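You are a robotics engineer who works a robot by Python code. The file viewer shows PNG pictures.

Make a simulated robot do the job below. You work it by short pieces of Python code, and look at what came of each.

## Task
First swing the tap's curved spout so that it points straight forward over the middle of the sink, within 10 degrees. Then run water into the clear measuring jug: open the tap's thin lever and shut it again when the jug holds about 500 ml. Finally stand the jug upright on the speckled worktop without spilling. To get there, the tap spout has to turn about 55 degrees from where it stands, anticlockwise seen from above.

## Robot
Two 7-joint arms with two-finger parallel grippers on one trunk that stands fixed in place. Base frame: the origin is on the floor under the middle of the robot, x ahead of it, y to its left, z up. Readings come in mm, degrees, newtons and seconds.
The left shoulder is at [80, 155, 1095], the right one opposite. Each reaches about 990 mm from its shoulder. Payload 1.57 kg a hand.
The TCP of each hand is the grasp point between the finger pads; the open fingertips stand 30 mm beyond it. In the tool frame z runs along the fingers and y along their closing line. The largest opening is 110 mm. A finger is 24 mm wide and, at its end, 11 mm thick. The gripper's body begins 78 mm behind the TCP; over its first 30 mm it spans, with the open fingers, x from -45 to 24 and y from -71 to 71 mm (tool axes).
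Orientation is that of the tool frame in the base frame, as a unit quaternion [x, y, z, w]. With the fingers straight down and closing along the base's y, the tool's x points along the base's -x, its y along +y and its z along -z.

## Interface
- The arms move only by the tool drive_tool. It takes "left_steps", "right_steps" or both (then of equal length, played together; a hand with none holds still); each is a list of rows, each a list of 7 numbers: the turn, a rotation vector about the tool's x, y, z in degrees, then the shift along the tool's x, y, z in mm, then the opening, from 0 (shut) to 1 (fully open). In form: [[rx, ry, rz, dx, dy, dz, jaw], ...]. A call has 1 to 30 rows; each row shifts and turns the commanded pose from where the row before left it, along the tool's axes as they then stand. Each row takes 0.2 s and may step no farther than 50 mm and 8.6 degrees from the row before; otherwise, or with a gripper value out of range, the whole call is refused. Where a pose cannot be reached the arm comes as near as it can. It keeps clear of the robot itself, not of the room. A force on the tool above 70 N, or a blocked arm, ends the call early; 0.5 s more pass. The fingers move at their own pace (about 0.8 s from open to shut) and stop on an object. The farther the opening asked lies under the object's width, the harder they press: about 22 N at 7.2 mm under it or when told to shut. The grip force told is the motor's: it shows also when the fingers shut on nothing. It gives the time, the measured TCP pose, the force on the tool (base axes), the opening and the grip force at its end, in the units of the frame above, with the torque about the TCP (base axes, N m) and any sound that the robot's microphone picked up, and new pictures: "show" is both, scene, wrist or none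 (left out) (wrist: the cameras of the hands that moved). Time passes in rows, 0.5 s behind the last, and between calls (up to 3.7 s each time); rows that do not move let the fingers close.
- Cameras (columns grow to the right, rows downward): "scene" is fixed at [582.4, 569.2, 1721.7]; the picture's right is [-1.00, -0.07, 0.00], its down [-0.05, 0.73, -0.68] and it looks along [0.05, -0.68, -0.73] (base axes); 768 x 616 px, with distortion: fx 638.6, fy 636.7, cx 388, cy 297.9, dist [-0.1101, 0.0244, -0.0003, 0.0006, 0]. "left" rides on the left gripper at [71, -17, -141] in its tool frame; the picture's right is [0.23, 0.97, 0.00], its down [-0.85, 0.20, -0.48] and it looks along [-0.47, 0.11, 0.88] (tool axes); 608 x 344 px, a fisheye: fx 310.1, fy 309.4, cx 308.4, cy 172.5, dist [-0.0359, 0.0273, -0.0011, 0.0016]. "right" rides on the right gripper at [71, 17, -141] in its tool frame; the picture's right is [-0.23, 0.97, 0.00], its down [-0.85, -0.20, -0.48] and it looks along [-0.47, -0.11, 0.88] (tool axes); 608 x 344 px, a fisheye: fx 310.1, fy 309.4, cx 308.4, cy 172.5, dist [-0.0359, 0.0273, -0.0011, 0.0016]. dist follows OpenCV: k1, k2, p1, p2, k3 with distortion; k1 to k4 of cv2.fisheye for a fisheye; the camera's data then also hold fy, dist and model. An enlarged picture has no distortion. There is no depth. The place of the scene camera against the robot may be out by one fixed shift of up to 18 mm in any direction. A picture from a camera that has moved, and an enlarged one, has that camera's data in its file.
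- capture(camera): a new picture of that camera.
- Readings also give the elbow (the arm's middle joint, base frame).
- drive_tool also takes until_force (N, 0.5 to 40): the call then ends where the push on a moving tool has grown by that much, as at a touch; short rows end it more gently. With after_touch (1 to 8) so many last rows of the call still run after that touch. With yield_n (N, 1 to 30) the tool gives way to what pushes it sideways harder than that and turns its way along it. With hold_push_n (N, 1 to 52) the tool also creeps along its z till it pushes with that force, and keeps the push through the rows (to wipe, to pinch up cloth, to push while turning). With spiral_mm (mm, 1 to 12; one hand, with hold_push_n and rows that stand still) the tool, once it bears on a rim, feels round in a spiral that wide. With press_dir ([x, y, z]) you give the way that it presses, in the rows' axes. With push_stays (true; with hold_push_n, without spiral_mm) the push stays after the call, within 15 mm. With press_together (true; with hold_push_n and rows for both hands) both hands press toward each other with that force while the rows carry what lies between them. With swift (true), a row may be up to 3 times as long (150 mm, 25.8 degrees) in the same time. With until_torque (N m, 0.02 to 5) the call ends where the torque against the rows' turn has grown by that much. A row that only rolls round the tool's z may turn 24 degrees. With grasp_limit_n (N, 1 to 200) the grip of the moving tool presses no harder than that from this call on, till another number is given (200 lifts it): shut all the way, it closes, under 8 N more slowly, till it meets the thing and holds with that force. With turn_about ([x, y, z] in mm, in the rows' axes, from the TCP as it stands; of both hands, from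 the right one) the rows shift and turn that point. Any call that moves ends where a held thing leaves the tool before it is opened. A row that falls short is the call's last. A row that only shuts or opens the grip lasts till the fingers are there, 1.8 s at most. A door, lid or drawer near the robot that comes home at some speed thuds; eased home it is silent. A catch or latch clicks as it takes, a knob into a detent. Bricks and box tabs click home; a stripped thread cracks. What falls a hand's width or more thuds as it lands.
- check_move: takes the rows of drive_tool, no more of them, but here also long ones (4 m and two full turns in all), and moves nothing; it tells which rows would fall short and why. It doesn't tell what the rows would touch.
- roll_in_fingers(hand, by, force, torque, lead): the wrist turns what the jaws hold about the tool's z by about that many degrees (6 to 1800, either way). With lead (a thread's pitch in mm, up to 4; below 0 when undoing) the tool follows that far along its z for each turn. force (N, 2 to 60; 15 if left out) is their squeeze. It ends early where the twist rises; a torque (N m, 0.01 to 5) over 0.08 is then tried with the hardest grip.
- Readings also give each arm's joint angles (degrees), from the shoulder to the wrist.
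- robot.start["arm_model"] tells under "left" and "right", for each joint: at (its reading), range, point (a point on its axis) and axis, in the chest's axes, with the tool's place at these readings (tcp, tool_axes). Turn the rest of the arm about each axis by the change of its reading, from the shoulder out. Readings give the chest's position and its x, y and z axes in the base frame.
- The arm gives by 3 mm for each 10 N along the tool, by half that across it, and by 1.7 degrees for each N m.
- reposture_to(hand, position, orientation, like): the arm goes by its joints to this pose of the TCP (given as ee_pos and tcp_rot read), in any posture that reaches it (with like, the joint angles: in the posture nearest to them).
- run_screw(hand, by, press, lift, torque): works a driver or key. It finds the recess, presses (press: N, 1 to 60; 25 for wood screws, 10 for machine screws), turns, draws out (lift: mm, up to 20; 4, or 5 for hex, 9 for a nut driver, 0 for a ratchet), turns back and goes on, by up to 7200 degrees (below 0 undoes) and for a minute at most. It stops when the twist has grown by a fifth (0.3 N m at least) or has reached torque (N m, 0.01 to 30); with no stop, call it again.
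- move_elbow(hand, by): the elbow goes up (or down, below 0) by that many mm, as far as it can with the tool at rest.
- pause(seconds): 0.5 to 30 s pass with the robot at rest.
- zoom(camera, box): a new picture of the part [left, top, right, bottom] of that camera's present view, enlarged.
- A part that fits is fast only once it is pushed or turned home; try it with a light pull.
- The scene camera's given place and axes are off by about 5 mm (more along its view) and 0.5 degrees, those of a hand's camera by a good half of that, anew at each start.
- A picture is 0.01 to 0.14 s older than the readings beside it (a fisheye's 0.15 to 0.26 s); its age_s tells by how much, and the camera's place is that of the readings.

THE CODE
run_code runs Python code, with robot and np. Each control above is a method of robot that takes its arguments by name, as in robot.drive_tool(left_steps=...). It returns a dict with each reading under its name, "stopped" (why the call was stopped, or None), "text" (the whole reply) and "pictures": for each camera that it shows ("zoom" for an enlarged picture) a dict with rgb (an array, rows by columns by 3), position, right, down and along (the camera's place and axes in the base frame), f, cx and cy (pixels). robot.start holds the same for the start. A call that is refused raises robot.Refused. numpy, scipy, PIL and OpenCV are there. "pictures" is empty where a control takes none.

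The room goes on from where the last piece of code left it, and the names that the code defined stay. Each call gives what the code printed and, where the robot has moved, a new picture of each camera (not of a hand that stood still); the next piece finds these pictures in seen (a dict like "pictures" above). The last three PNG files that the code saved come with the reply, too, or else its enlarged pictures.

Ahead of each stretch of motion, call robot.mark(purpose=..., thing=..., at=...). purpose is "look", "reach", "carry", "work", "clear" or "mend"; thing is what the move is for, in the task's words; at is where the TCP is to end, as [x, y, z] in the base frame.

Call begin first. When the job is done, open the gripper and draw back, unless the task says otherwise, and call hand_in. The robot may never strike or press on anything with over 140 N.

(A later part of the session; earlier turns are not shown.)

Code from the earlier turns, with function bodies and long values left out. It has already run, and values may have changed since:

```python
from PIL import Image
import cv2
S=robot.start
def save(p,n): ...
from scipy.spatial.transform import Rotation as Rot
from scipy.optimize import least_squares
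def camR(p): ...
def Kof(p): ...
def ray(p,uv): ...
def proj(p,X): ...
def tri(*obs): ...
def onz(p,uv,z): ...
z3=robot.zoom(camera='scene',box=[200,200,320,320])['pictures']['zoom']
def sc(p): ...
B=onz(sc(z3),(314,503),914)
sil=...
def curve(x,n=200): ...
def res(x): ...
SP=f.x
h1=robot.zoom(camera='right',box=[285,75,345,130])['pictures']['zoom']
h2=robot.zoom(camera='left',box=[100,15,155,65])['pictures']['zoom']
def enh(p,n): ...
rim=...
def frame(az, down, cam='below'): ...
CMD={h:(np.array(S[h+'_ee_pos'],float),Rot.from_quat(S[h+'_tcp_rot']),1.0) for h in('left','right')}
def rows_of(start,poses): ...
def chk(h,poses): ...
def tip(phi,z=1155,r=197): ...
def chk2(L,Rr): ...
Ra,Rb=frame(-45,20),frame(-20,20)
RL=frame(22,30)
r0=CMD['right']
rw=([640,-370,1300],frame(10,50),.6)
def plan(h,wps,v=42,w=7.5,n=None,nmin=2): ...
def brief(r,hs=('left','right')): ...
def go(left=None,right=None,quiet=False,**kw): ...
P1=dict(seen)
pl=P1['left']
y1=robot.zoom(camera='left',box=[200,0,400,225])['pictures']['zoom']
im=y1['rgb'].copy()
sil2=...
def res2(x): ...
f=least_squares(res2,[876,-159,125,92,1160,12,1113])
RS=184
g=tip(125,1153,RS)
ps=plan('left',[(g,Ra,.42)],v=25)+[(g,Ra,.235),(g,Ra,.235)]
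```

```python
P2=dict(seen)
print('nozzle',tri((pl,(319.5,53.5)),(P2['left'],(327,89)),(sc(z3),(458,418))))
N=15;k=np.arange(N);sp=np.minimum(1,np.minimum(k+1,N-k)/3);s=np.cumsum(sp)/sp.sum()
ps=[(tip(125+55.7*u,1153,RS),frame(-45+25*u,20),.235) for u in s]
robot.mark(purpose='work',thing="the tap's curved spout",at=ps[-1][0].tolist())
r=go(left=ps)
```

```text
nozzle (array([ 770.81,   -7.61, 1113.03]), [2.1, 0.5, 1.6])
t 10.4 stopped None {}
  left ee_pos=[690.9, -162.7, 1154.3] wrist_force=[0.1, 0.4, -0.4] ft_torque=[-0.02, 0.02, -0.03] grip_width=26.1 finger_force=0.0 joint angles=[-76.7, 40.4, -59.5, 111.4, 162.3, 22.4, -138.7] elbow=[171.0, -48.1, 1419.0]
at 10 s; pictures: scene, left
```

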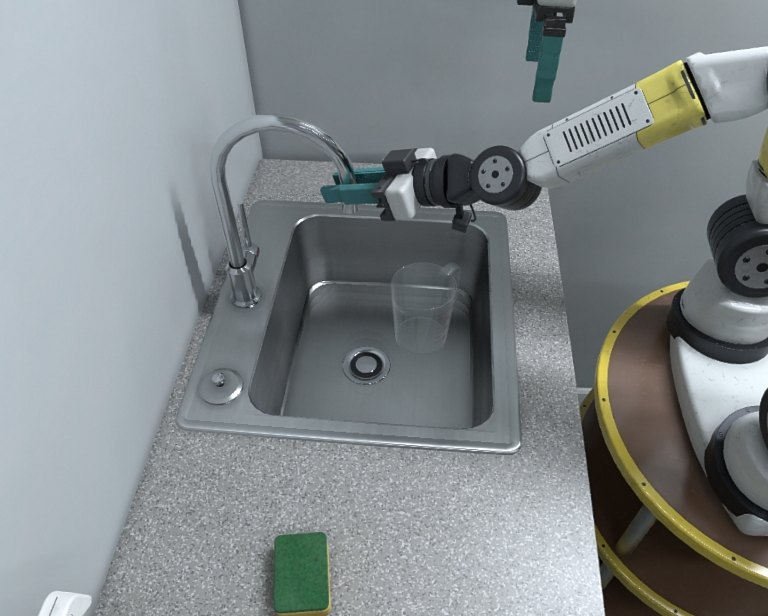

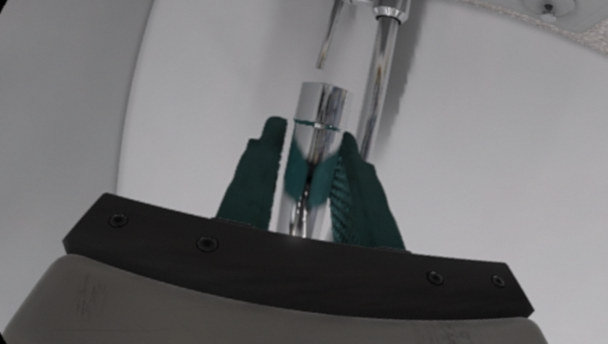

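```python
P3=dict(seen)
y2=robot.zoom(camera='left',box=[290,0,420,130])['pictures']['zoom'];save(y2,'a.png')
z5=robot.zoom(camera='scene',box=[195,195,315,315])['pictures']['zoom'];save(z5,'b.png')
z6=robot.zoom(camera='scene',box=[190,100,400,320])['pictures']['zoom'];save(z6,'c.png')
e=CMD['left'][0]
chk('left',[(e-Rb.apply([0,0,55]),Rb,.5),([570,-200,1000],frame(10,55),.5),([510,-310,940],frame(50,90),.5),([510,-310,845],frame(50,90),.5),([595,-160,870],frame(0,90),0)])
```

```text
left hand would fall short: row 3, 4, 5 (row 3: the arm would meet the other arm; short by 138.0 mm and 52.0 degrees; another posture of the arm reaches the last pose)
at 10 s; pictures: scene, a.png, b.png, c.png
```

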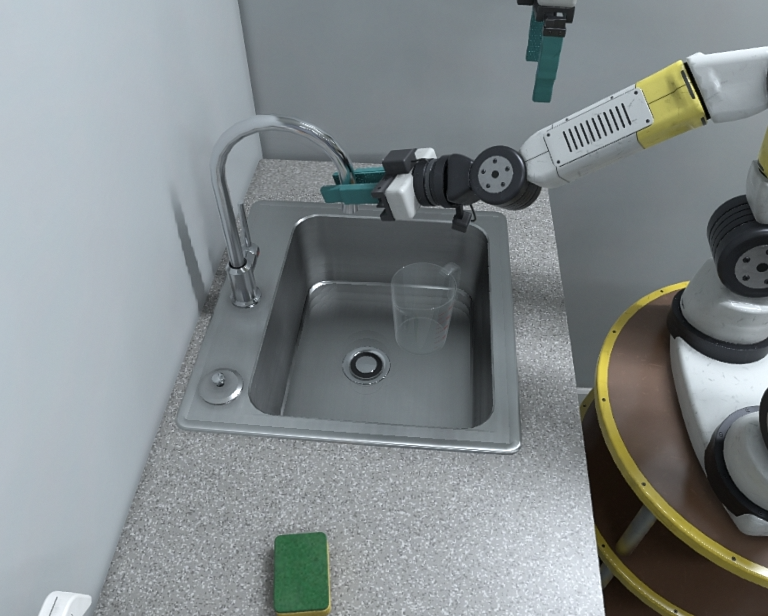

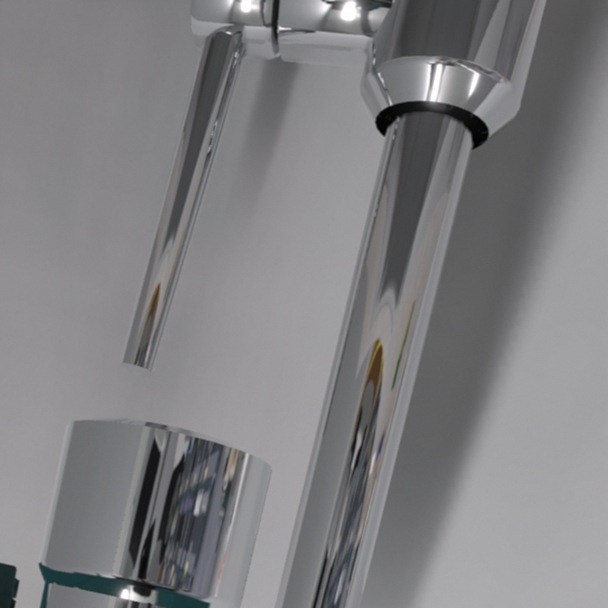

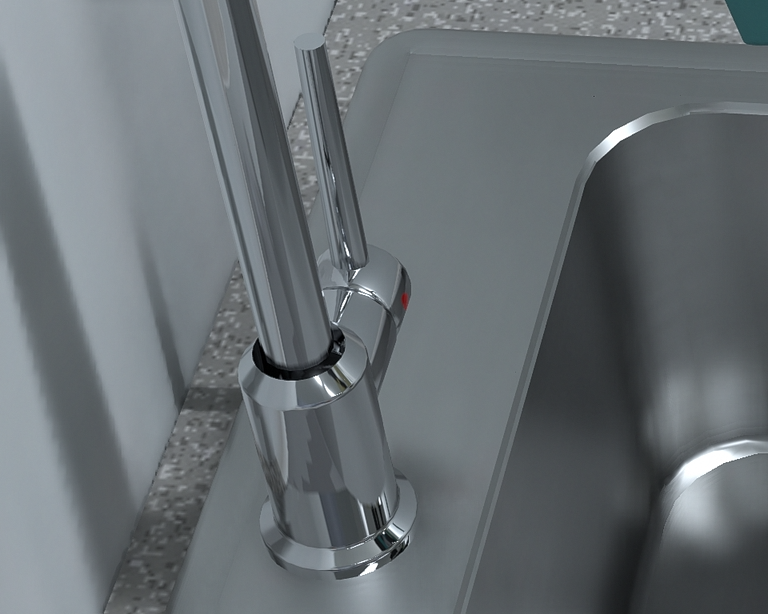

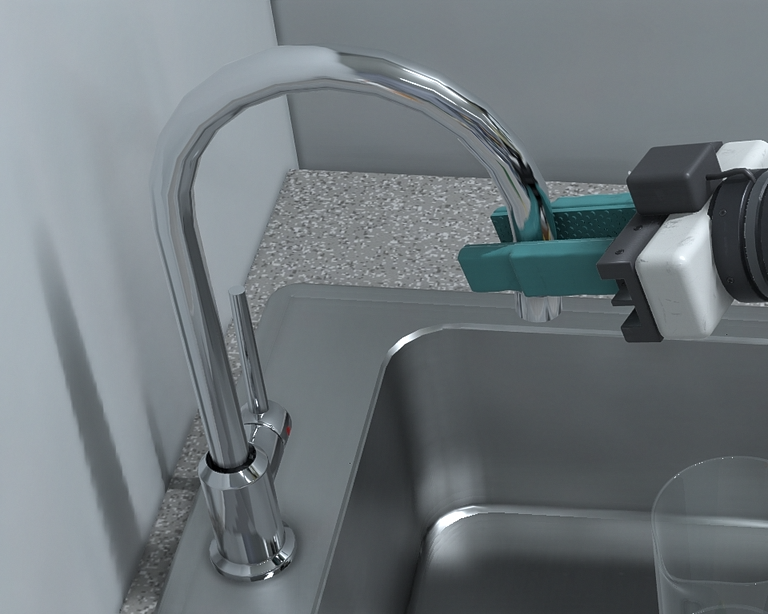

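```python
C=tri((y1,(306,26)),(y2,(433,133)),(sc(z5),(299,345)));print('collar',C)
LF=tri((y1,(235,9)),(y2,(224,38)),(sc(z5),(350,260)));LT=tri((y1,(201.5,168)),(y2,(137,366)),(sc(z5),(309,42)));print('lever',LF,LT)
NZ=tri((y2,(171,448)),(sc(z6),(541,305)));print('nozzle',NZ,np.degrees(np.arctan2(*(NZ[0]-C[0])[1::-1])))
CH=np.array(S['chest position']);CA=np.array(S['chest axes'])
def fk(h,q):
    m=S['arm_model'][h];R=np.eye(3);t=np.zeros(3);pts=[]
    for i in range(7):
        p=np.array(m['point'][i]);a=np.array(m['axis'][i]);pts.append(R@p+t)
        Q=Rot.from_rotvec(a/np.linalg.norm(a)*np.radians(q[i]-m['at'][i])).as_matrix()
        t=R@(p-Q@p)+t;R=R@Q
    return CH+CA.T@(R@np.array(m['tcp'])+t),Rot.from_matrix(CA.T@R@np.array(m['tool_axes']).T),np.array([CH+CA.T@p for p in pts])
def ik(h,p,R,q0,w=.02):
    rg=np.array(S['arm_model'][h]['range']);q0=np.clip(q0,rg[:,0]+.1,rg[:,1]-.1)
    def f(q):
        a,b,_=fk(h,q);return np.r_[a-p,5*(R.inv()*b).as_rotvec(degrees=True),w*(q-q0)]
    o=least_squares(f,q0,bounds=(rg[:,0],rg[:,1]));return o.x,np.abs(o.fun[:6]).max()
qL=r['left_joint angles'];print(fk('left',qL)[0],fk('left',qL)[2])
q,er=ik('left',[510,-310,940],frame(50,90),S['left_joint angles']);print(q,er,fk('left',q)[2])
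back=(e-Rb.apply([0,0,55]),Rb,.5)
tail=[([510,-310,940],frame(50,90),.5),([510,-310,845],frame(50,90),.5),([595,-160,870],frame(0,90),0)]
for mid in [([570,-200,1000],frame(10,55),.5),([560,-160,1020],frame(-20,70),.5),([580,-160,1040],frame(-40,60),.5),([580,-160,1060],frame(15,40),.5)]:
    chk('left',[back,mid]+tail)
    chk2([back,mid]+tail,[r0,rw,rw,rw,rw])
```

```text
collar (array([ 874.24, -155.56,  995.86]), [3.5, 2.7, 5.4])
lever (array([ 875.15, -218.86,  976.66]), [2.6, 2.9, 4.7]) (array([ 875.47, -223.32, 1068.  ]), [2.2, 2.3, 3.5])
nozzle (array([ 684.87, -161.44, 1119.12]), [2.7, 2.7]) -178.2224663864902
[ 687.9  -160.21 1157.19] [[  79.65  131.24  947.64]
 [  79.59  155.17 1095.74]
 [  97.18   96.26 1195.99]
 [ 173.92  -50.18 1418.57]
 [ 282.36  -74.67 1379.65]
 [ 473.71  -81.61 1240.82]
 [ 535.4  -104.27 1216.71]]
[-54.07  55.08 -11.32  73.46   3.52  58.78  94.97] 0.006397090520104809 [[  79.65  131.24  947.64]
 [  79.59  155.14 1095.75]
 [ 136.21   88.85 1174.65]
 [ 287.19  -83.93 1330.31]
 [ 366.96 -167.   1305.55]
 [ 510.03 -309.99 1183.01]
 [ 510.07 -310.   1113.  ]]
left hand would fall short: row 3, 4, 5 (row 3: the arm would meet the other arm; short by 138.0 mm and 52.0 degrees; another posture of the arm reaches the last pose)
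every row is in reach
left hand would fall short: row 3 (row 3: the arm would meet the other arm; short by 89.0 mm and 36.0 degrees; another posture of the arm reaches the last pose)
every row is in reach
left hand would fall short: row 3 (row 3: the arm would meet the other arm; short by 92.0 mm and 45.0 degrees; another posture of the arm reaches the last pose)
every row is in reach
left hand would fall short: row 2, 3, 4, 5 (row 2: the arm would meet the other arm; short by 95.0 mm and 29.0 degrees; another posture of the arm reaches the last pose)
left hand would fall short: row 2 (row 2: the arm would meet the other arm; short by 85.0 mm and 26.0 degrees; another posture of the arm reaches the last pose)
at 10 s; pictures: scene
```

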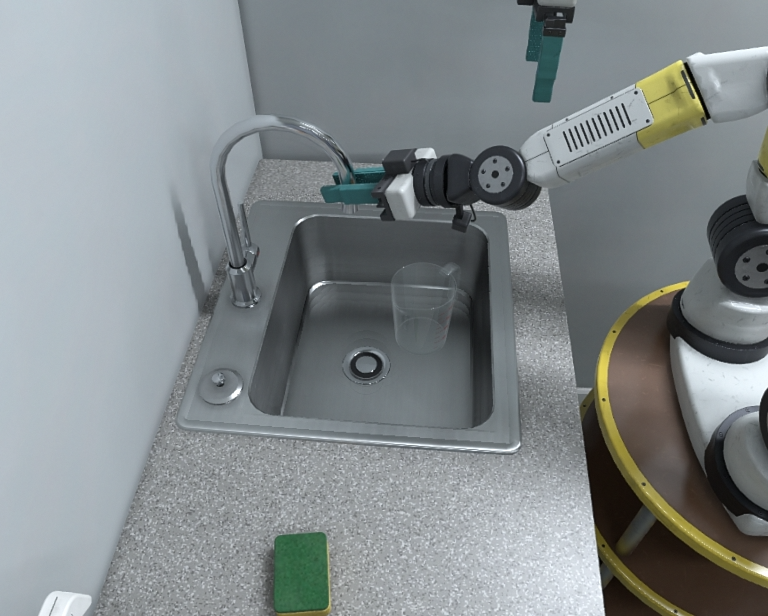

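```python
old=dict(CMD)
p1=plan('left',[(e-Rb.apply([0,0,12]),Rb,.42),(e-Rb.apply([0,0,55]),Rb,.5)],v=25)
CMD['left']=p1[-1]
wl=[([560,-160,1025],frame(-15,68),.5),([510,-310,945],frame(50,90),.5)]
p2=plan('left',wl);n=len(p2)
q2=plan('right',[rw],n=n-6);q2=q2+[q2[-1]]*6
CMD.update(old)
c=robot.check_move(left_steps=rows_of(CMD['left'],p1+p2),right_steps=rows_of(CMD['right'],[r0]*len(p1)+q2));print(len(p1),n,c['text'])
if 'every row' in c['text']:
    robot.mark(purpose='clear',thing="the tap's curved spout",at=p1[-1][0].tolist())
    r=go(left=p1)
    if not r['stopped']:
        robot.mark(purpose='reach',thing='the clear measuring jug',at=[510,-310,945])
        r=go(left=p2,right=q2)
```

```text
4 17 every row is in reach
t 11.9 stopped None {}
  left ee_pos=[642.6, -143.4, 1176.1] wrist_force=[-0.2, 1.0, 1.0] ft_torque=[0.01, -0.03, 0.01] grip_width=55.8 finger_force=0.1 joint angles=[-89.5, 38.7, -71.9, 119.4, 156.2, 23.0, -131.4] elbow=[117.6, -47.6, 1431.2]
t 16.5 stopped None {}
  left ee_pos=[508.2, -310.2, 946.7] wrist_force=[-0.1, 0.2, -0.6] ft_torque=[-0.02, -0.02, -0.02] grip_width=55.8 finger_force=0.1 joint angles=[-34.1, 55.7, 25.1, 74.5, 150.0, -63.5, -63.9] elbow=[358.1, -14.9, 1318.5]
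  right ee_pos=[636.9, -369.5, 1300.7] wrist_force=[-0.4, -0.2, -0.1] ft_torque=[0.01, 0.01, -0.02] grip_width=67.7 finger_force=0.0 joint angles=[18.0, 7.3, -6.4, 82.2, 18.9, 54.7, -43.2] elbow=[162.5, -248.0, 1466.5]
at 16 s; pictures: scene, right, left
```

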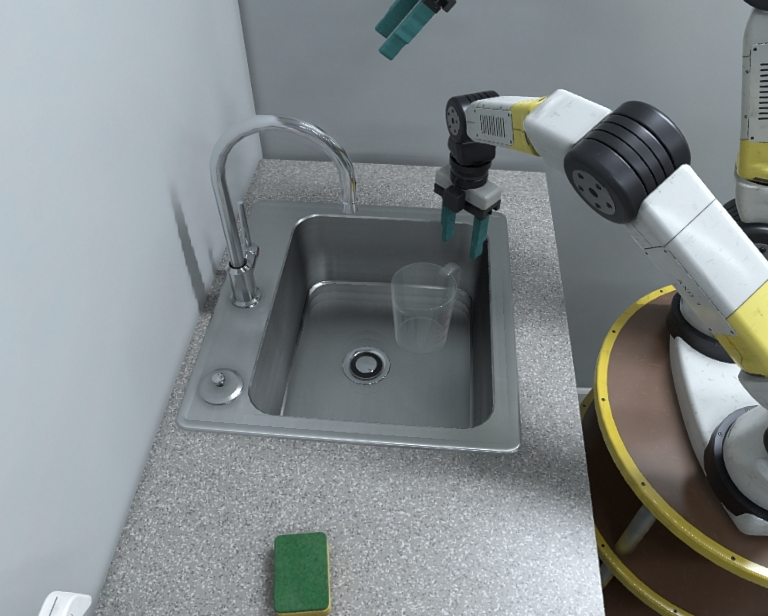

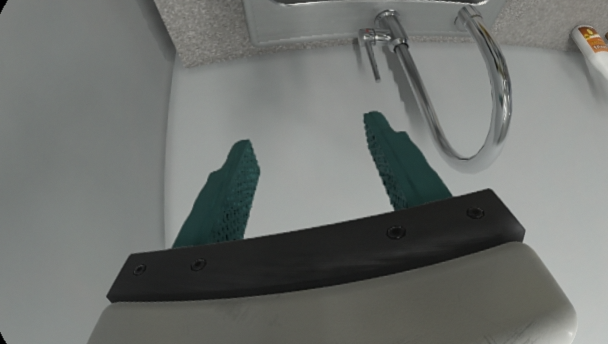

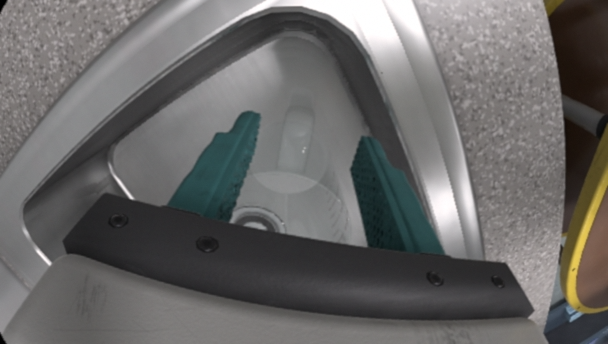

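```python
P4=dict(seen)
y3=robot.zoom(camera='left',box=[220,80,380,240])['pictures']['zoom']
y4=robot.zoom(camera='right',box=[335,0,430,95])['pictures']['zoom'];save(y4,'b.png')
im=np.clip((y3['rgb'].astype(float)-70)*3,0,255).astype(np.uint8)
a=np.radians(np.arange(0,360,6));JC=np.array([571,-238.])
def dots(im,p,X,c):
    for u in proj(p,X):
        if np.abs(u).max()<5000: cv2.circle(im,tuple(np.round(u).astype(int)),1,c,-1)
dots(im,y3,np.c_[JC[0]+59*np.cos(a),JC[1]+59*np.sin(a),889+0*a],(255,0,0))
dots(im,y3,np.c_[JC[0]+49*np.cos(a),JC[1]+49*np.sin(a),745+0*a],(0,0,255))
dots(im,y3,np.linspace([510,-310,776],[510,-310,875],10),(0,255,0))
Image.fromarray(im).save('a.png');print(y3['position'],y3['f'])
```

```text
[ 473.9 -374.9 1089. ] 1109.1
at 16 s; pictures: b.png, a.png
```

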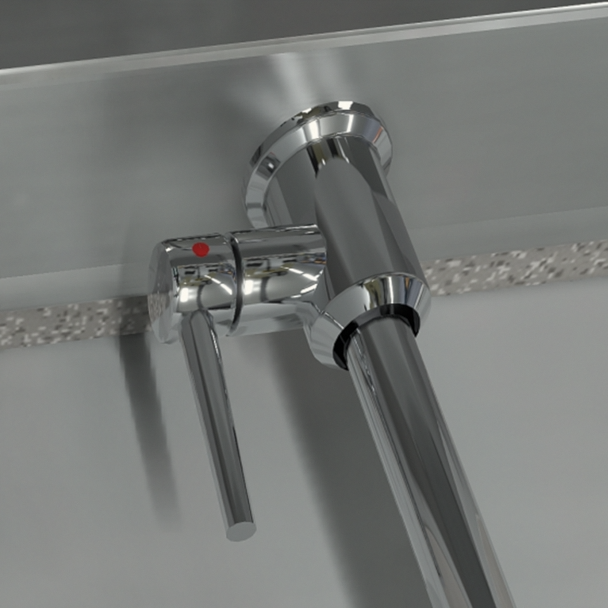

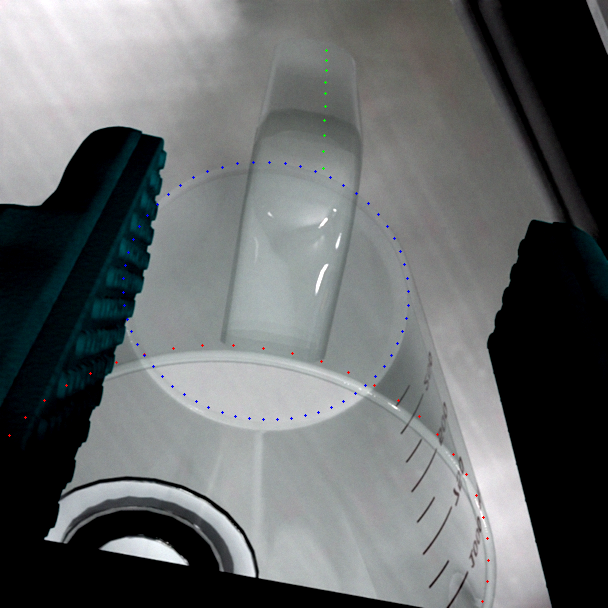

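```python
print('tip',tri((h1,(249,210)),(h2,(408,270)),(y3,(316,52))))
print('root',tri((h1,(369,394)),(h2,(297,382)),(y3,(273,347))))
print('corner',tri((h1,(232,315)),(h2,(200,262)),(y3,(305,165))))
for l,rr,z in [((222,340),(325,354),878),((240,225),(348,245),878),((256,130),(361,140),858),((276,52),(356,66),785)]:
    A_,B_=onz(y3,l,z),onz(y3,rr,z);print((A_+B_)/2,np.linalg.norm(A_-B_))
rim2=rim+[(y3,u) for u in [(110,371),(220,355),(330,375),(420,420),(470,480),(493,560)]]*2
f=least_squares(lambda x:[np.linalg.norm(onz(p,u,x[2])[:2]-x[:2])-x[3] for p,u in rim2],[570,-238,889,55]);print(f.x)
LT=tri((y1,(201.5,168)),(y2,(137,366)),(y4,(241,531)),(sc(z5),(309,42)));LF=tri((y1,(235,9)),(y2,(224,38)),(y4,(196,318)),(sc(z5),(350,260)));print(LT,LF)
print('dot',tri((y4,(201,249)),(sc(z5),(405,300))))
print('sink edge',[onz(P4['left'],u,912) for u in[(302,10),(350,35),(385,100),(425,200),(250,20),(150,95)]])
```

```text
tip (array([ 511.53, -308.79,  771.12]), [4.1, 2.0, 2.2])
root (array([ 536.61, -281.09,  879.83]), [0.9, 0.4, 0.5])
corner (array([ 512.41, -311.04,  869.55]), [1.7, 0.2, 1.5])
[ 537.56 -279.94  878.  ] 22.422133658366285
[ 521.31 -300.87  878.  ] 22.473265036869538
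[ 512.17 -312.79  858.  ] 22.576097674671075
[ 512.5  -311.08  785.  ] 22.113974657273506
[ 570.98 -237.34  890.51   58.82]
(array([ 874.79, -222.29, 1068.63]), [2.6, 1.8, 1.0, 3.7]) (array([ 873.74, -216.84,  978.27]), [3.2, 2.3, 1.6, 5.1])
dot (array([ 856.76, -214.92,  968.2 ]), [1.2, 1.2])
sink edge [array([ 474.36, -381.08,  912.  ]), array([ 456.93, -356.34,  912.  ]), array([ 454.18, -311.99,  912.  ]), array([ 452.71, -229.83,  912.  ]), array([ 502.4 , -390.08,  912.  ]), array([ 581.98, -385.32,  912.  ])]
at 16 s; pictures: none, as the robot has not moved
```

```python
RH=frame(52,90);G=np.array([517,-308,842.])
robot.mark(purpose='reach',thing='the clear measuring jug',at=G.tolist())
ps=plan('left',[([517,-308,910],RH,.42),(G,RH,.38)],v=25)+[(G,RH,0.)]
r=go(left=ps)
save(robot.zoom(camera='scene',box=[370,210,530,370])['pictures']['zoom'],'a.png')
```

```text
t 18.7 stopped None {}
  left ee_pos=[514.6, -309.8, 843.9] wrist_force=[-0.4, 0.3, 0.2] ft_torque=[-0.04, 0.02, 0.01] grip_width=21.9 finger_force=21.8 joint angles=[-31.0, 65.3, 27.4, 75.6, 141.3, -55.8, -57.1] elbow=[388.2, -29.6, 1258.4]
at 19 s; pictures: scene, left, a.png
```

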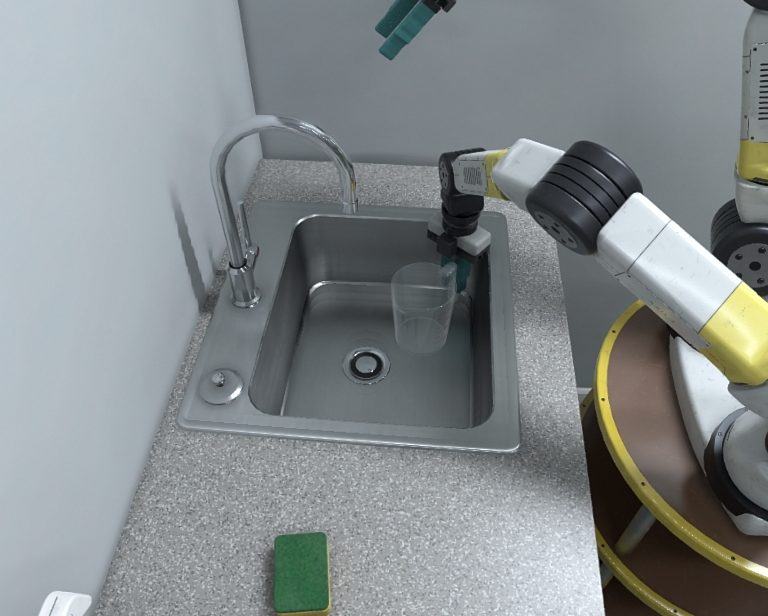

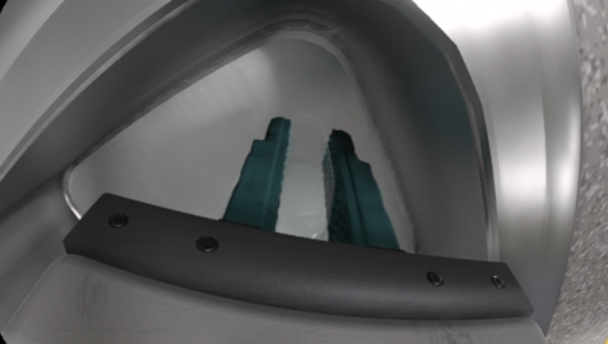

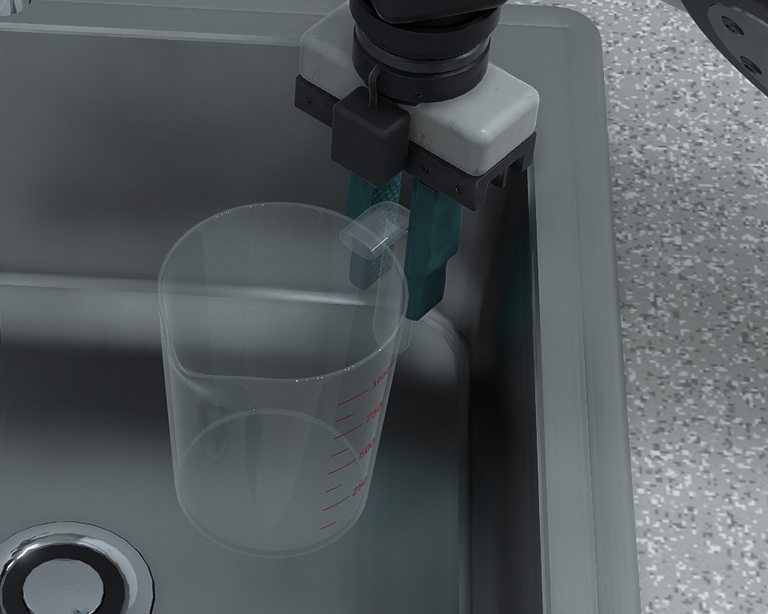

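```python
FILL=np.array([596,-161,874.]);RF=frame(0,90)
LV=np.array([875.5,-221.5,1050.]);lpre=LV-RL.apply([0,0,70])
old=dict(CMD)
p1=plan('left',[([521,-303,866],frame(50,90),0.),(FILL,RF,0.)],v=26,w=6.5)
q1=plan('right',[([750,-290,1150],frame(20,36),.45),(lpre,RL,.36)])
c=robot.check_move(left_steps=rows_of(CMD['left'],p1+[p1[-1]]*len(q1)),right_steps=rows_of(CMD['right'],[CMD['right']]*len(p1)+q1));print(len(p1),len(q1),c['text'])
if 'every row' in c['text']:
    robot.mark(purpose='carry',thing='the clear measuring jug',at=FILL.tolist())
    r=go(left=p1)
    if not r['stopped']:
        robot.mark(purpose='reach',thing="the tap's thin lever",at=lpre.tolist())
        r=go(right=q1);print(r['text'])
```

```text
11 9 every row is in reach
t 21.4 stopped None {}
  left ee_pos=[593.1, -161.1, 875.9] wrist_force=[-0.3, -0.4, -2.1] ft_torque=[0.0, 0.1, -0.01] grip_width=21.9 finger_force=22.2 joint angles=[-8.8, 59.5, 37.8, 84.6, 131.7, -59.1, -116.2] elbow=[424.2, 106.9, 1277.4]
t 23.6 stopped None {}
  right ee_pos=[819.9, -243.8, 1086.8] wrist_force=[0.4, -0.5, -0.1] ft_torque=[-0.04, 0.01, 0.03] grip_width=40.8 finger_force=0.1 joint angles=[32.1, 36.0, 25.0, 90.5, 67.4, 15.8, -104.9] elbow=[309.8, -326.2, 1367.1]
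t: 23.6
left_ee_pos: [592.9, -161.1, 876.0]
left_tcp_rot: [-0.002, 1.0, 0.002, -0.001]
left_wrist_force: [0.0, -0.1, -2.0]
left_ft_torque: [0.0, 0.15, -0.02]
left_grip_width: 21.9
left_finger_force: 22.0
left_joint angles: [-8.8, 59.3, 37.8, 84.8, 131.7, -59.0, -116.1]
left_elbow: [423.1, 107.1, 1278.0]
right_ee_pos: [819.9, -243.8, 1086.8]
right_tcp_rot: [-0.165, 0.849, 0.097, 0.492]
right_wrist_force: [0.4, -0.5, -0.1]
right_ft_torque: [-0.04, 0.01, 0.03]
right_grip_width: 40.8
right_finger_force: 0.1
right_joint angles: [32.1, 36.0, 25.0, 90.5, 67.4, 15.8, -104.9]
right_elbow: [309.8, -326.2, 1367.1]
right joints allow a turn about the tool's z of: [280.0, -180.0]
chest position: [83.0, -1.5, 1094.9]
chest axes: [[1.0, -0.0001, -0.004], [0.0001, 1.0, 0.0011], [0.004, -0.0011, 1.0]]
at 24 s; pictures: scene, right, left
```

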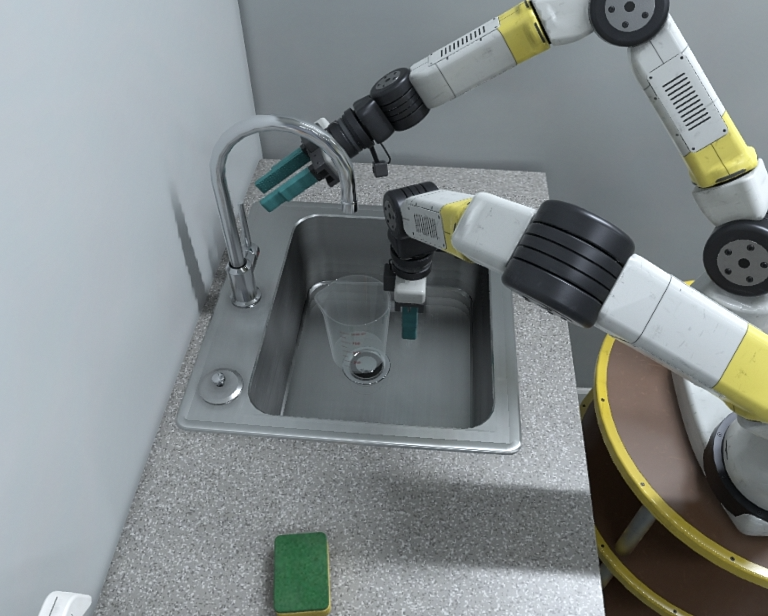

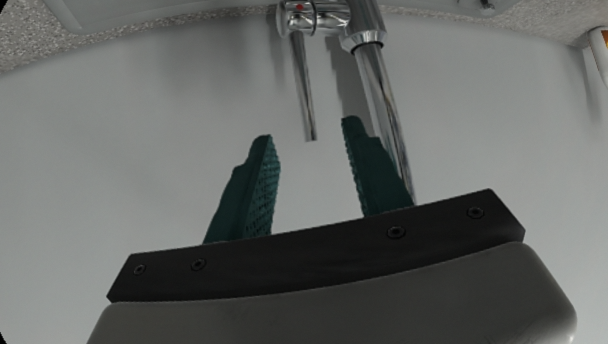

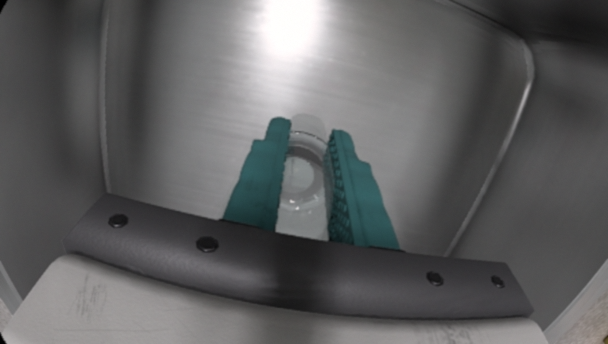

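```python
P5=dict(seen)
w0=robot.pause(seconds=2);brief(w0)
y5=robot.zoom(camera='right',box=[240,0,400,160])['pictures']['zoom'];save(y5,'a.png')
JB=[295,262,423,390]
j0=robot.zoom(camera='scene',box=JB)['pictures']['zoom']
im=j0['rgb'].copy();JC=np.array([685,-161.5])
dots(im,sc(j0),np.c_[JC[0]+59*np.cos(a),JC[1]+59*np.sin(a),922+0*a],(255,255,0))
dots(im,sc(j0),np.c_[JC[0]+49*np.cos(a),JC[1]+49*np.sin(a),777+0*a],(0,0,255))
Image.fromarray(im).save('b.png')
print(tri((y1,(201.5,168)),(y2,(137,366)),(y4,(241,531)),(P5['right'],(311,140))), tri((y4,(241,531)),(P5['right'],(311,140))))
```

```text
t 25.6 stopped None {}
  left ee_pos=[593.1, -161.2, 875.9] wrist_force=[-0.7, -0.7, -0.9] ft_torque=[0.0, 0.15, -0.02] grip_width=21.9 finger_force=22.5 joint angles=[-8.8, 59.4, 37.8, 84.8, 131.7, -59.0, -116.1] elbow=[427.7, 104.8, 1277.4]
  right ee_pos=[820.7, -242.7, 1086.5] wrist_force=[-0.5, 0.7, 0.2] ft_torque=[0.02, -0.01, 0.0] grip_width=40.8 finger_force=0.1 joint angles=[32.0, 36.1, 25.0, 90.3, 67.3, 15.8, -104.8] elbow=[309.8, -326.2, 1367.1]
(array([ 875.14, -221.58, 1066.49]), [1.4, 1.1, 2.1, 2.4]) (array([ 883.  , -218.76, 1063.06]), [0.5, 0.5])
at 26 s; pictures: scene, a.png, b.png
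```

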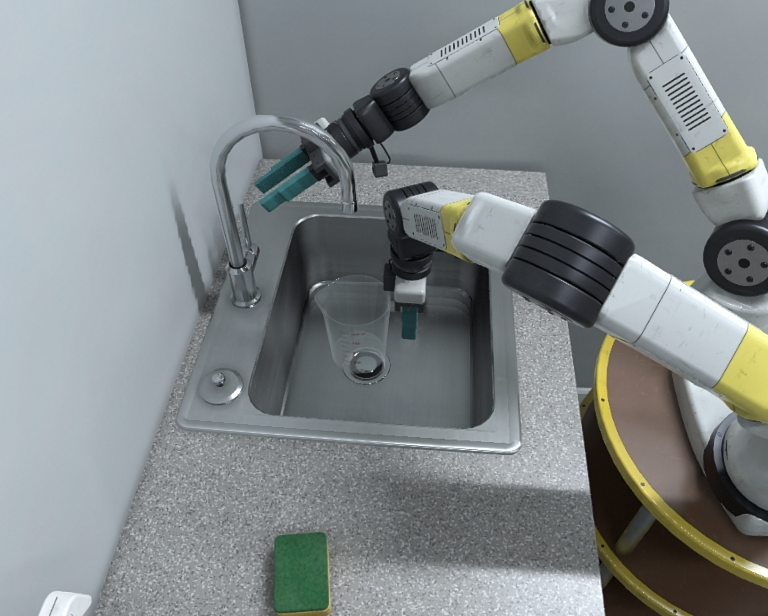

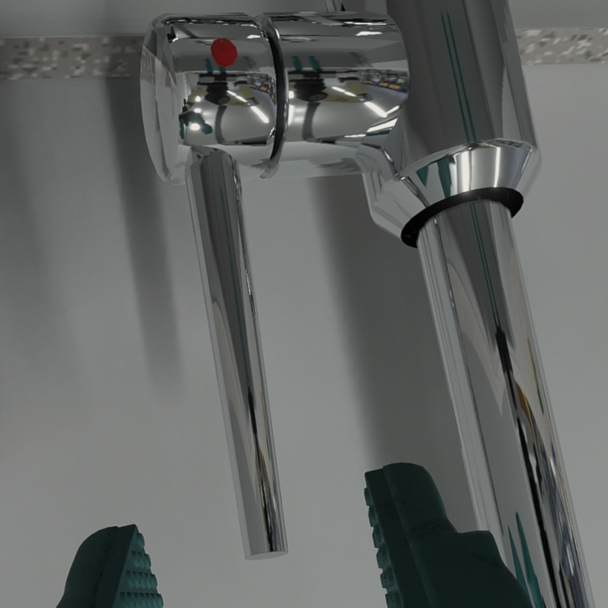

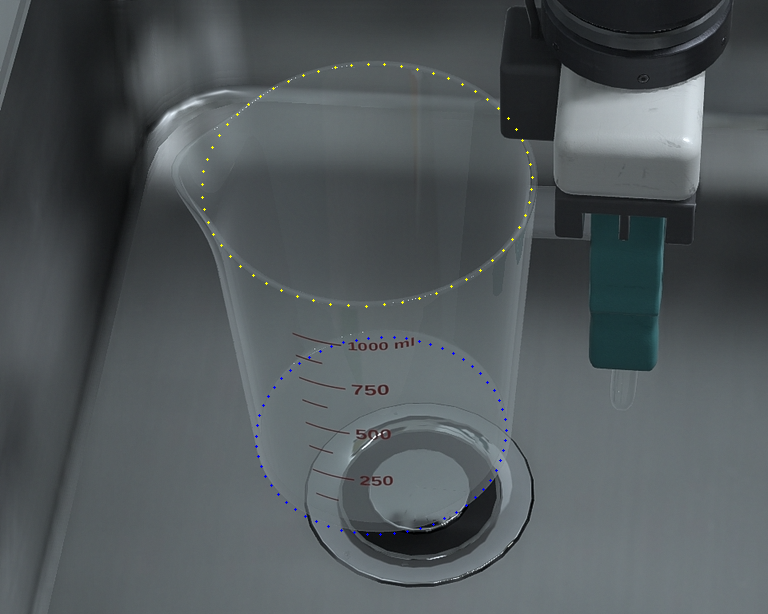

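```python
print(w0['text'])
c=robot.capture(camera='scene');print(c['text'],c.keys())
# heights of the scale marks
def oncone(p,uv,c,zb):
    o,d=ray(p,uv);t=np.linspace(900,1400,5001);X=o+t[:,None]*d;g=np.linalg.norm(X[:,:2]-c,axis=1)-(49.3+9.7*(X[:,2]-zb)/145);return X[np.argmax(g<0)]
for n,u in[(1000,(341,345)),(750,(345,389)),(500,(349,433)),(250,(354,480))]: print(n,oncone(sc(j0),u,JC,777))
print(tri((y1,(201.5,168)),(y2,(137,366)),(y4,(241,531)),(y5,(266,555))))
for u in[(266,555),(257,480),(214,165)]:
    o,d=ray(y5,u);print(o+d*(876-o[0])/d[0])
```

```text
t: 25.6
left_ee_pos: [593.1, -161.2, 875.9]
left_tcp_rot: [-0.002, 1.0, 0.002, -0.001]
left_wrist_force: [-0.7, -0.7, -0.9]
left_mean force: [0.11, -0.03, -1.51]
left_ft_torque: [0.0, 0.15, -0.02]
left_grip_width: 21.9
left_finger_force: 22.5
left_joint angles: [-8.8, 59.4, 37.8, 84.8, 131.7, -59.0, -116.1]
left_elbow: [427.7, 104.8, 1277.4]
right_ee_pos: [820.7, -242.7, 1086.5]
right_tcp_rot: [-0.165, 0.849, 0.097, 0.492]
right_wrist_force: [-0.5, 0.7, 0.2]
right_mean force: [0.05, -0.15, 0.01]
right_ft_torque: [0.02, -0.01, 0.0]
right_grip_width: 40.8
right_finger_force: 0.1
right_joint angles: [32.0, 36.1, 25.0, 90.3, 67.3, 15.8, -104.8]
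right_elbow: [309.8, -326.2, 1367.1]
chest position: [83.0, -1.4, 1094.9]
chest axes: [[1.0, 0.0, -0.0039], [0.0, 1.0, 0.0011], [0.0039, -0.0011, 1.0]]
taken dict_keys(['stopped', 'text', 'taken', 'pictures'])
1000 [ 688.73 -104.2   898.43]
750 [ 688.66 -106.    871.85]
500 [ 688.59 -107.83  844.27]
250 [ 688.25 -109.88  813.59]
(array([ 875.19, -221.91, 1067.38]), [1.8, 0.9, 1.5, 1.1])
[ 876.   -222.83 1067.35]
[ 876.   -221.37 1050.61]
[ 876.   -216.3   978.58]
at 26 s; pictures: none, as the robot has not moved
```

```python
LV=np.array([875.5,-222.3,1049.])
robot.mark(purpose='reach',thing="the tap's thin lever",at=LV.tolist())
ps=plan('right',[(LV,RL,.22)],v=22)+[(LV,RL,0.)]
r=go(right=ps,grasp_limit_n=10);brief(r,['left'])
save(robot.zoom(camera='scene',box=[195,170,335,310])['pictures']['zoom'],'a.png')
```

```text
t 27.9 stopped None {}
  right ee_pos=[875.6, -221.8, 1049.8] wrist_force=[1.9, -1.5, 0.8] ft_torque=[0.21, 0.09, 0.04] grip_width=12.7 finger_force=10.6 joint angles=[25.0, 44.9, 21.0, 79.8, 63.5, 14.8, -99.9] elbow=[357.7, -309.2, 1328.1]
t 27.9 stopped None {}
  left ee_pos=[593.1, -161.3, 875.8] wrist_force=[0.6, 0.4, -1.1] ft_torque=[0.01, 0.13, 0.02] grip_width=21.9 finger_force=21.9 joint angles=[-8.8, 59.3, 37.8, 84.8, 131.7, -59.0, -116.0] elbow=[427.7, 104.8, 1277.4]
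at 28 s; pictures: scene, right, a.png
```

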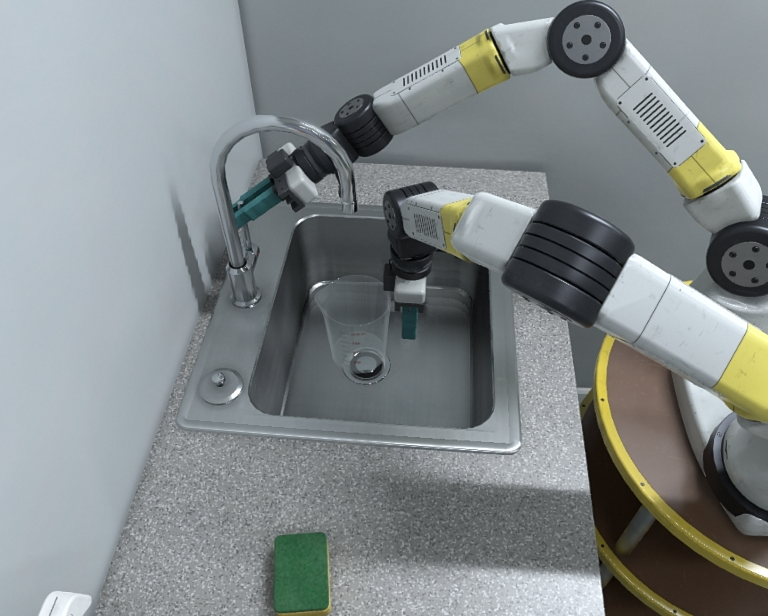

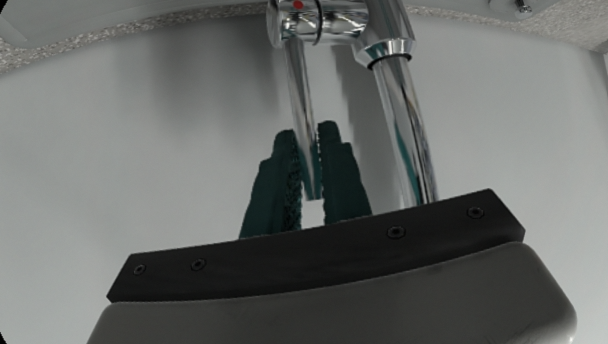

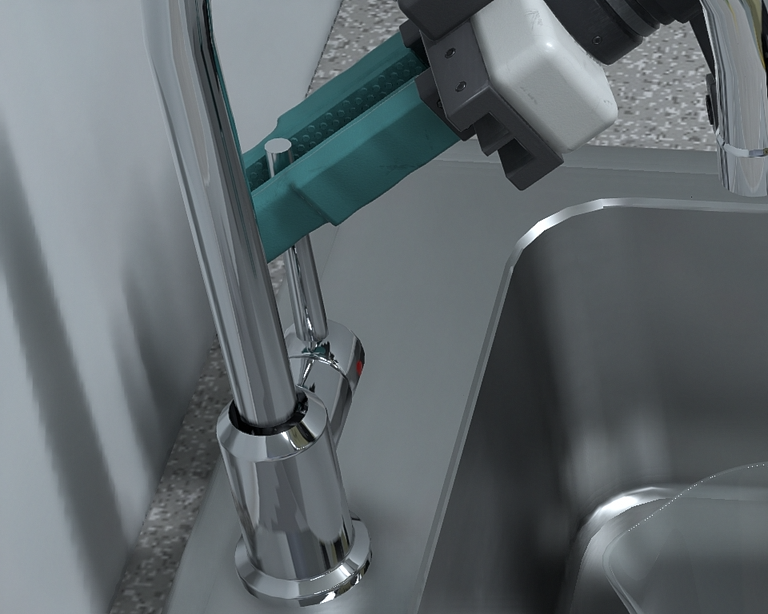

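```python
PV=np.array([876,-208,957.])
def lev(th):
    Q=Rot.from_rotvec([np.radians(th),0,0]);return (PV+Q.apply(LV-PV),Q*RL,0.)
ref=robot.capture(camera='scene')['pictures']['scene']['rgb'].astype(float)
def stream():
    p=robot.capture(camera='scene')['pictures']['scene']['rgb'].astype(float);d=(p-ref)[222:272,338:372];d-=np.median(d,axis=(0,1));return float(np.abs(d.mean(0)).max())
def weigh(sec):
    w=robot.pause(seconds=sec);ml=(-w['left_mean force'][2]-1.51)/9.81*1000;LOG.append((w['t']-sec/2,ml));print(w['t'],round(ml),w['left_ft_torque'],w['left_grip_width'],w['right_mean force']);return w['t'],ml
def shut(th):
    robot.mark(purpose='work',thing="the tap's thin lever",at=LV.tolist())
    return go(right=[lev(th*u-.5*(1-u)) for u in(.72,.38,.12,0)])
def fill(th):
    for i in range(60):
        t,ml=weigh(.6)
        if len(LOG)<2: continue
        A=np.array(LOG[-14:]);k,b=np.polyfit(A[:,0],A[:,1],1)
        if i>=3 and k<10 and ml<60: print('no weight gain');return False
        if k>5:
            left=(500-(k*t+b))/k-.7
            if left<1.2:
                if left>.45: weigh(max(.5,left-.1))
                print('flow',k,'left',left);shut(th);return True
        if ml>520: shut(th);return True
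    shut(th);return True
LOG=[];print('quiet',stream())
robot.mark(purpose='work',thing="the tap's thin lever",at=lev(10)[0].tolist())
r=go(right=[lev(t) for t in(1,2,3.5,5.5,8,10)],until_force=9)
print('stream',stream())
if not r['stopped']:
    ok=fill(10)
    if not ok:
        s_=stream();print('stream',s_)
        if s_>8:
            save(robot.zoom(camera='scene',box=[200,170,440,390])['pictures']['zoom'],'b.png')
save(robot.zoom(camera='scene',box=JB)['pictures']['zoom'],'a.png')
```

```text
quiet 0.64
t 29.4 stopped stopped in row 5 (right hand): the force on the tool changed by as much as was asked; the commanded pose now lies on the row's line, as far along as the tool got {}
  right ee_pos=[875.8, -221.9, 1049.5] wrist_force=[-0.7, 2.1, 0.3] ft_torque=[-0.17, -0.12, -0.01] grip_width=11.7 finger_force=9.8 joint angles=[27.4, 46.2, 23.4, 79.1, 64.9, 17.1, -100.1] elbow=[357.6, -321.9, 1316.7]
stream 0.74
at 29 s; pictures: scene, right, a.png
```

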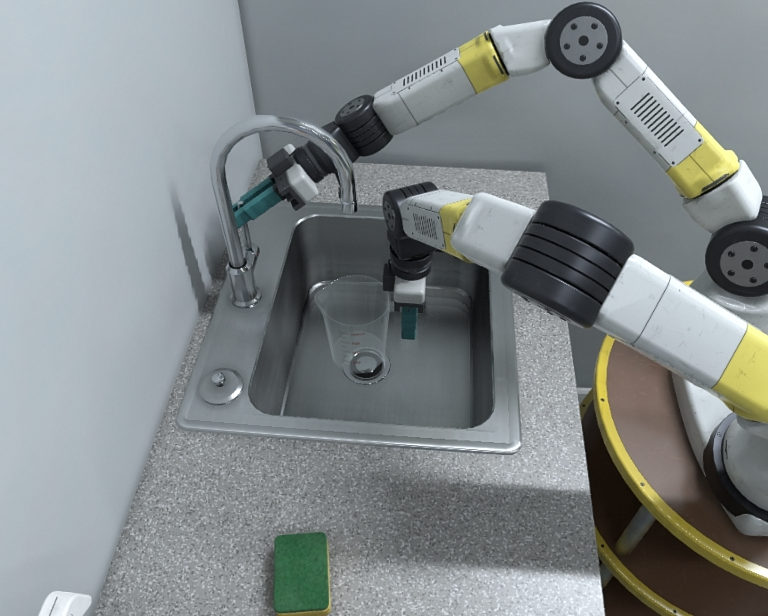

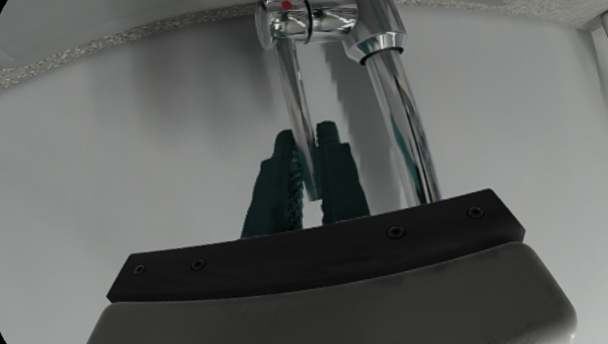

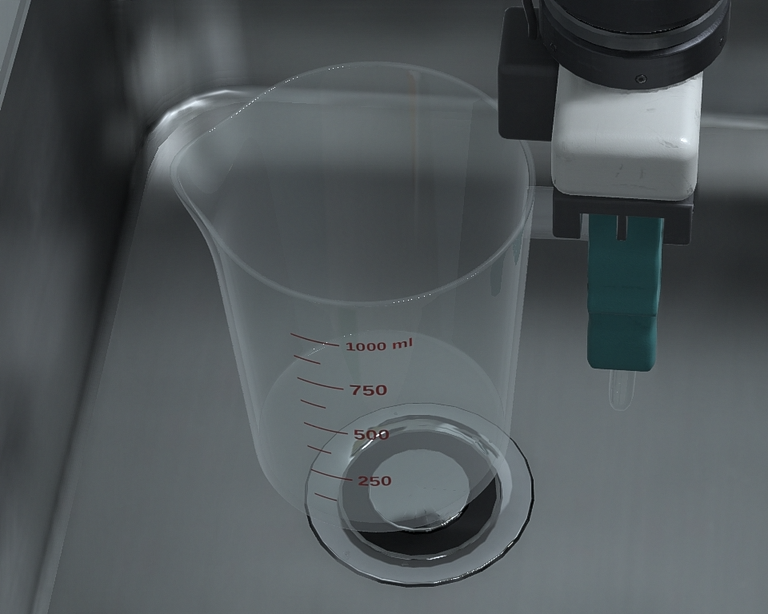

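```python
print((CMD['right'][1]*RL.inv()).as_rotvec(degrees=True))
print('hub',tri((y4,(160,291)),(y5,(156,100))))
PV=np.array([876,-215,958.]);RL2=Rot.from_rotvec([np.radians(3),0,0])*RL
def lev(th):
    Q=Rot.from_rotvec([0,-np.radians(th),0]);return (PV+Q.apply(LV-PV),Q*RL2,0.)
chk('right',[lev(t) for t in(5,10,15,20,25,30,35,40)])
```

```text
[ 4.61 -0.03  0.35]
hub (array([ 874.92, -225.78,  963.89]), [1.1, 1.1])
every row is in reach
at 29 s; pictures: scene
```

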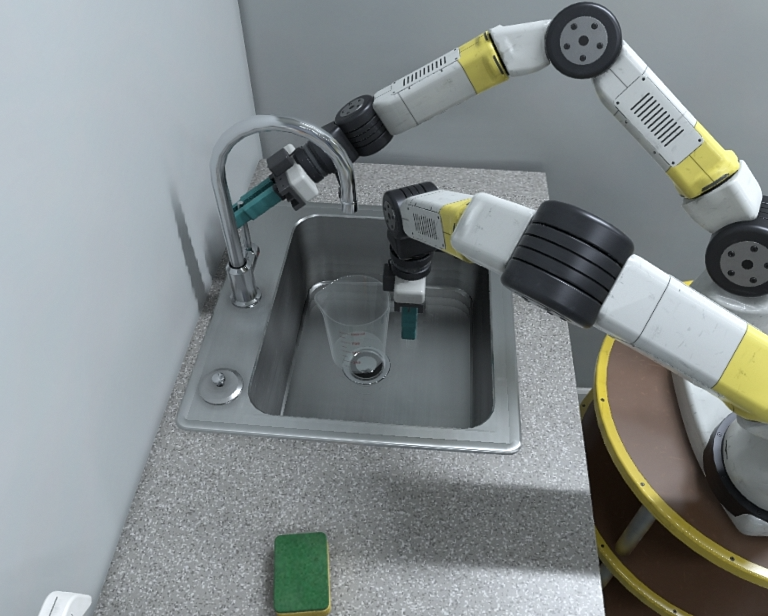

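```python
PV=np.array([875.5,-215,962.5])
ref=robot.capture(camera='scene')['pictures']['scene']['rgb'].astype(float)
LOG=[]
robot.mark(purpose='work',thing="the tap's thin lever",at=lev(15)[0].tolist())
r=go(right=[lev(t) for t in(1.5,4,7,10,13,15)],until_force=9)
print('stream',stream())
save(robot.zoom(camera='scene',box=[200,170,440,390])['pictures']['zoom'],'c.png')
if not r['stopped']:
    ok=fill(15)
    if not ok:
        s_=stream();print('stream',s_)
        save(robot.zoom(camera='scene',box=[200,170,440,390])['pictures']['zoom'],'b.png')
save(robot.zoom(camera='scene',box=JB)['pictures']['zoom'],'a.png')
```

```text
t 30.7 stopped stopped in row 4 (right hand): the force on the tool changed by as much as was asked; the commanded pose now lies on the row's line, as far along as the tool got {}
  right ee_pos=[870.3, -222.0, 1047.0] wrist_force=[-2.7, 1.3, -1.4] ft_torque=[-0.04, 0.05, -0.01] grip_width=11.7 finger_force=8.8 joint angles=[39.1, 50.9, 42.8, 83.9, 73.8, 6.0, -121.8] elbow=[347.1, -372.7, 1289.8]
stream 10.22
at 32 s; pictures: scene, right, c.png, a.png
```

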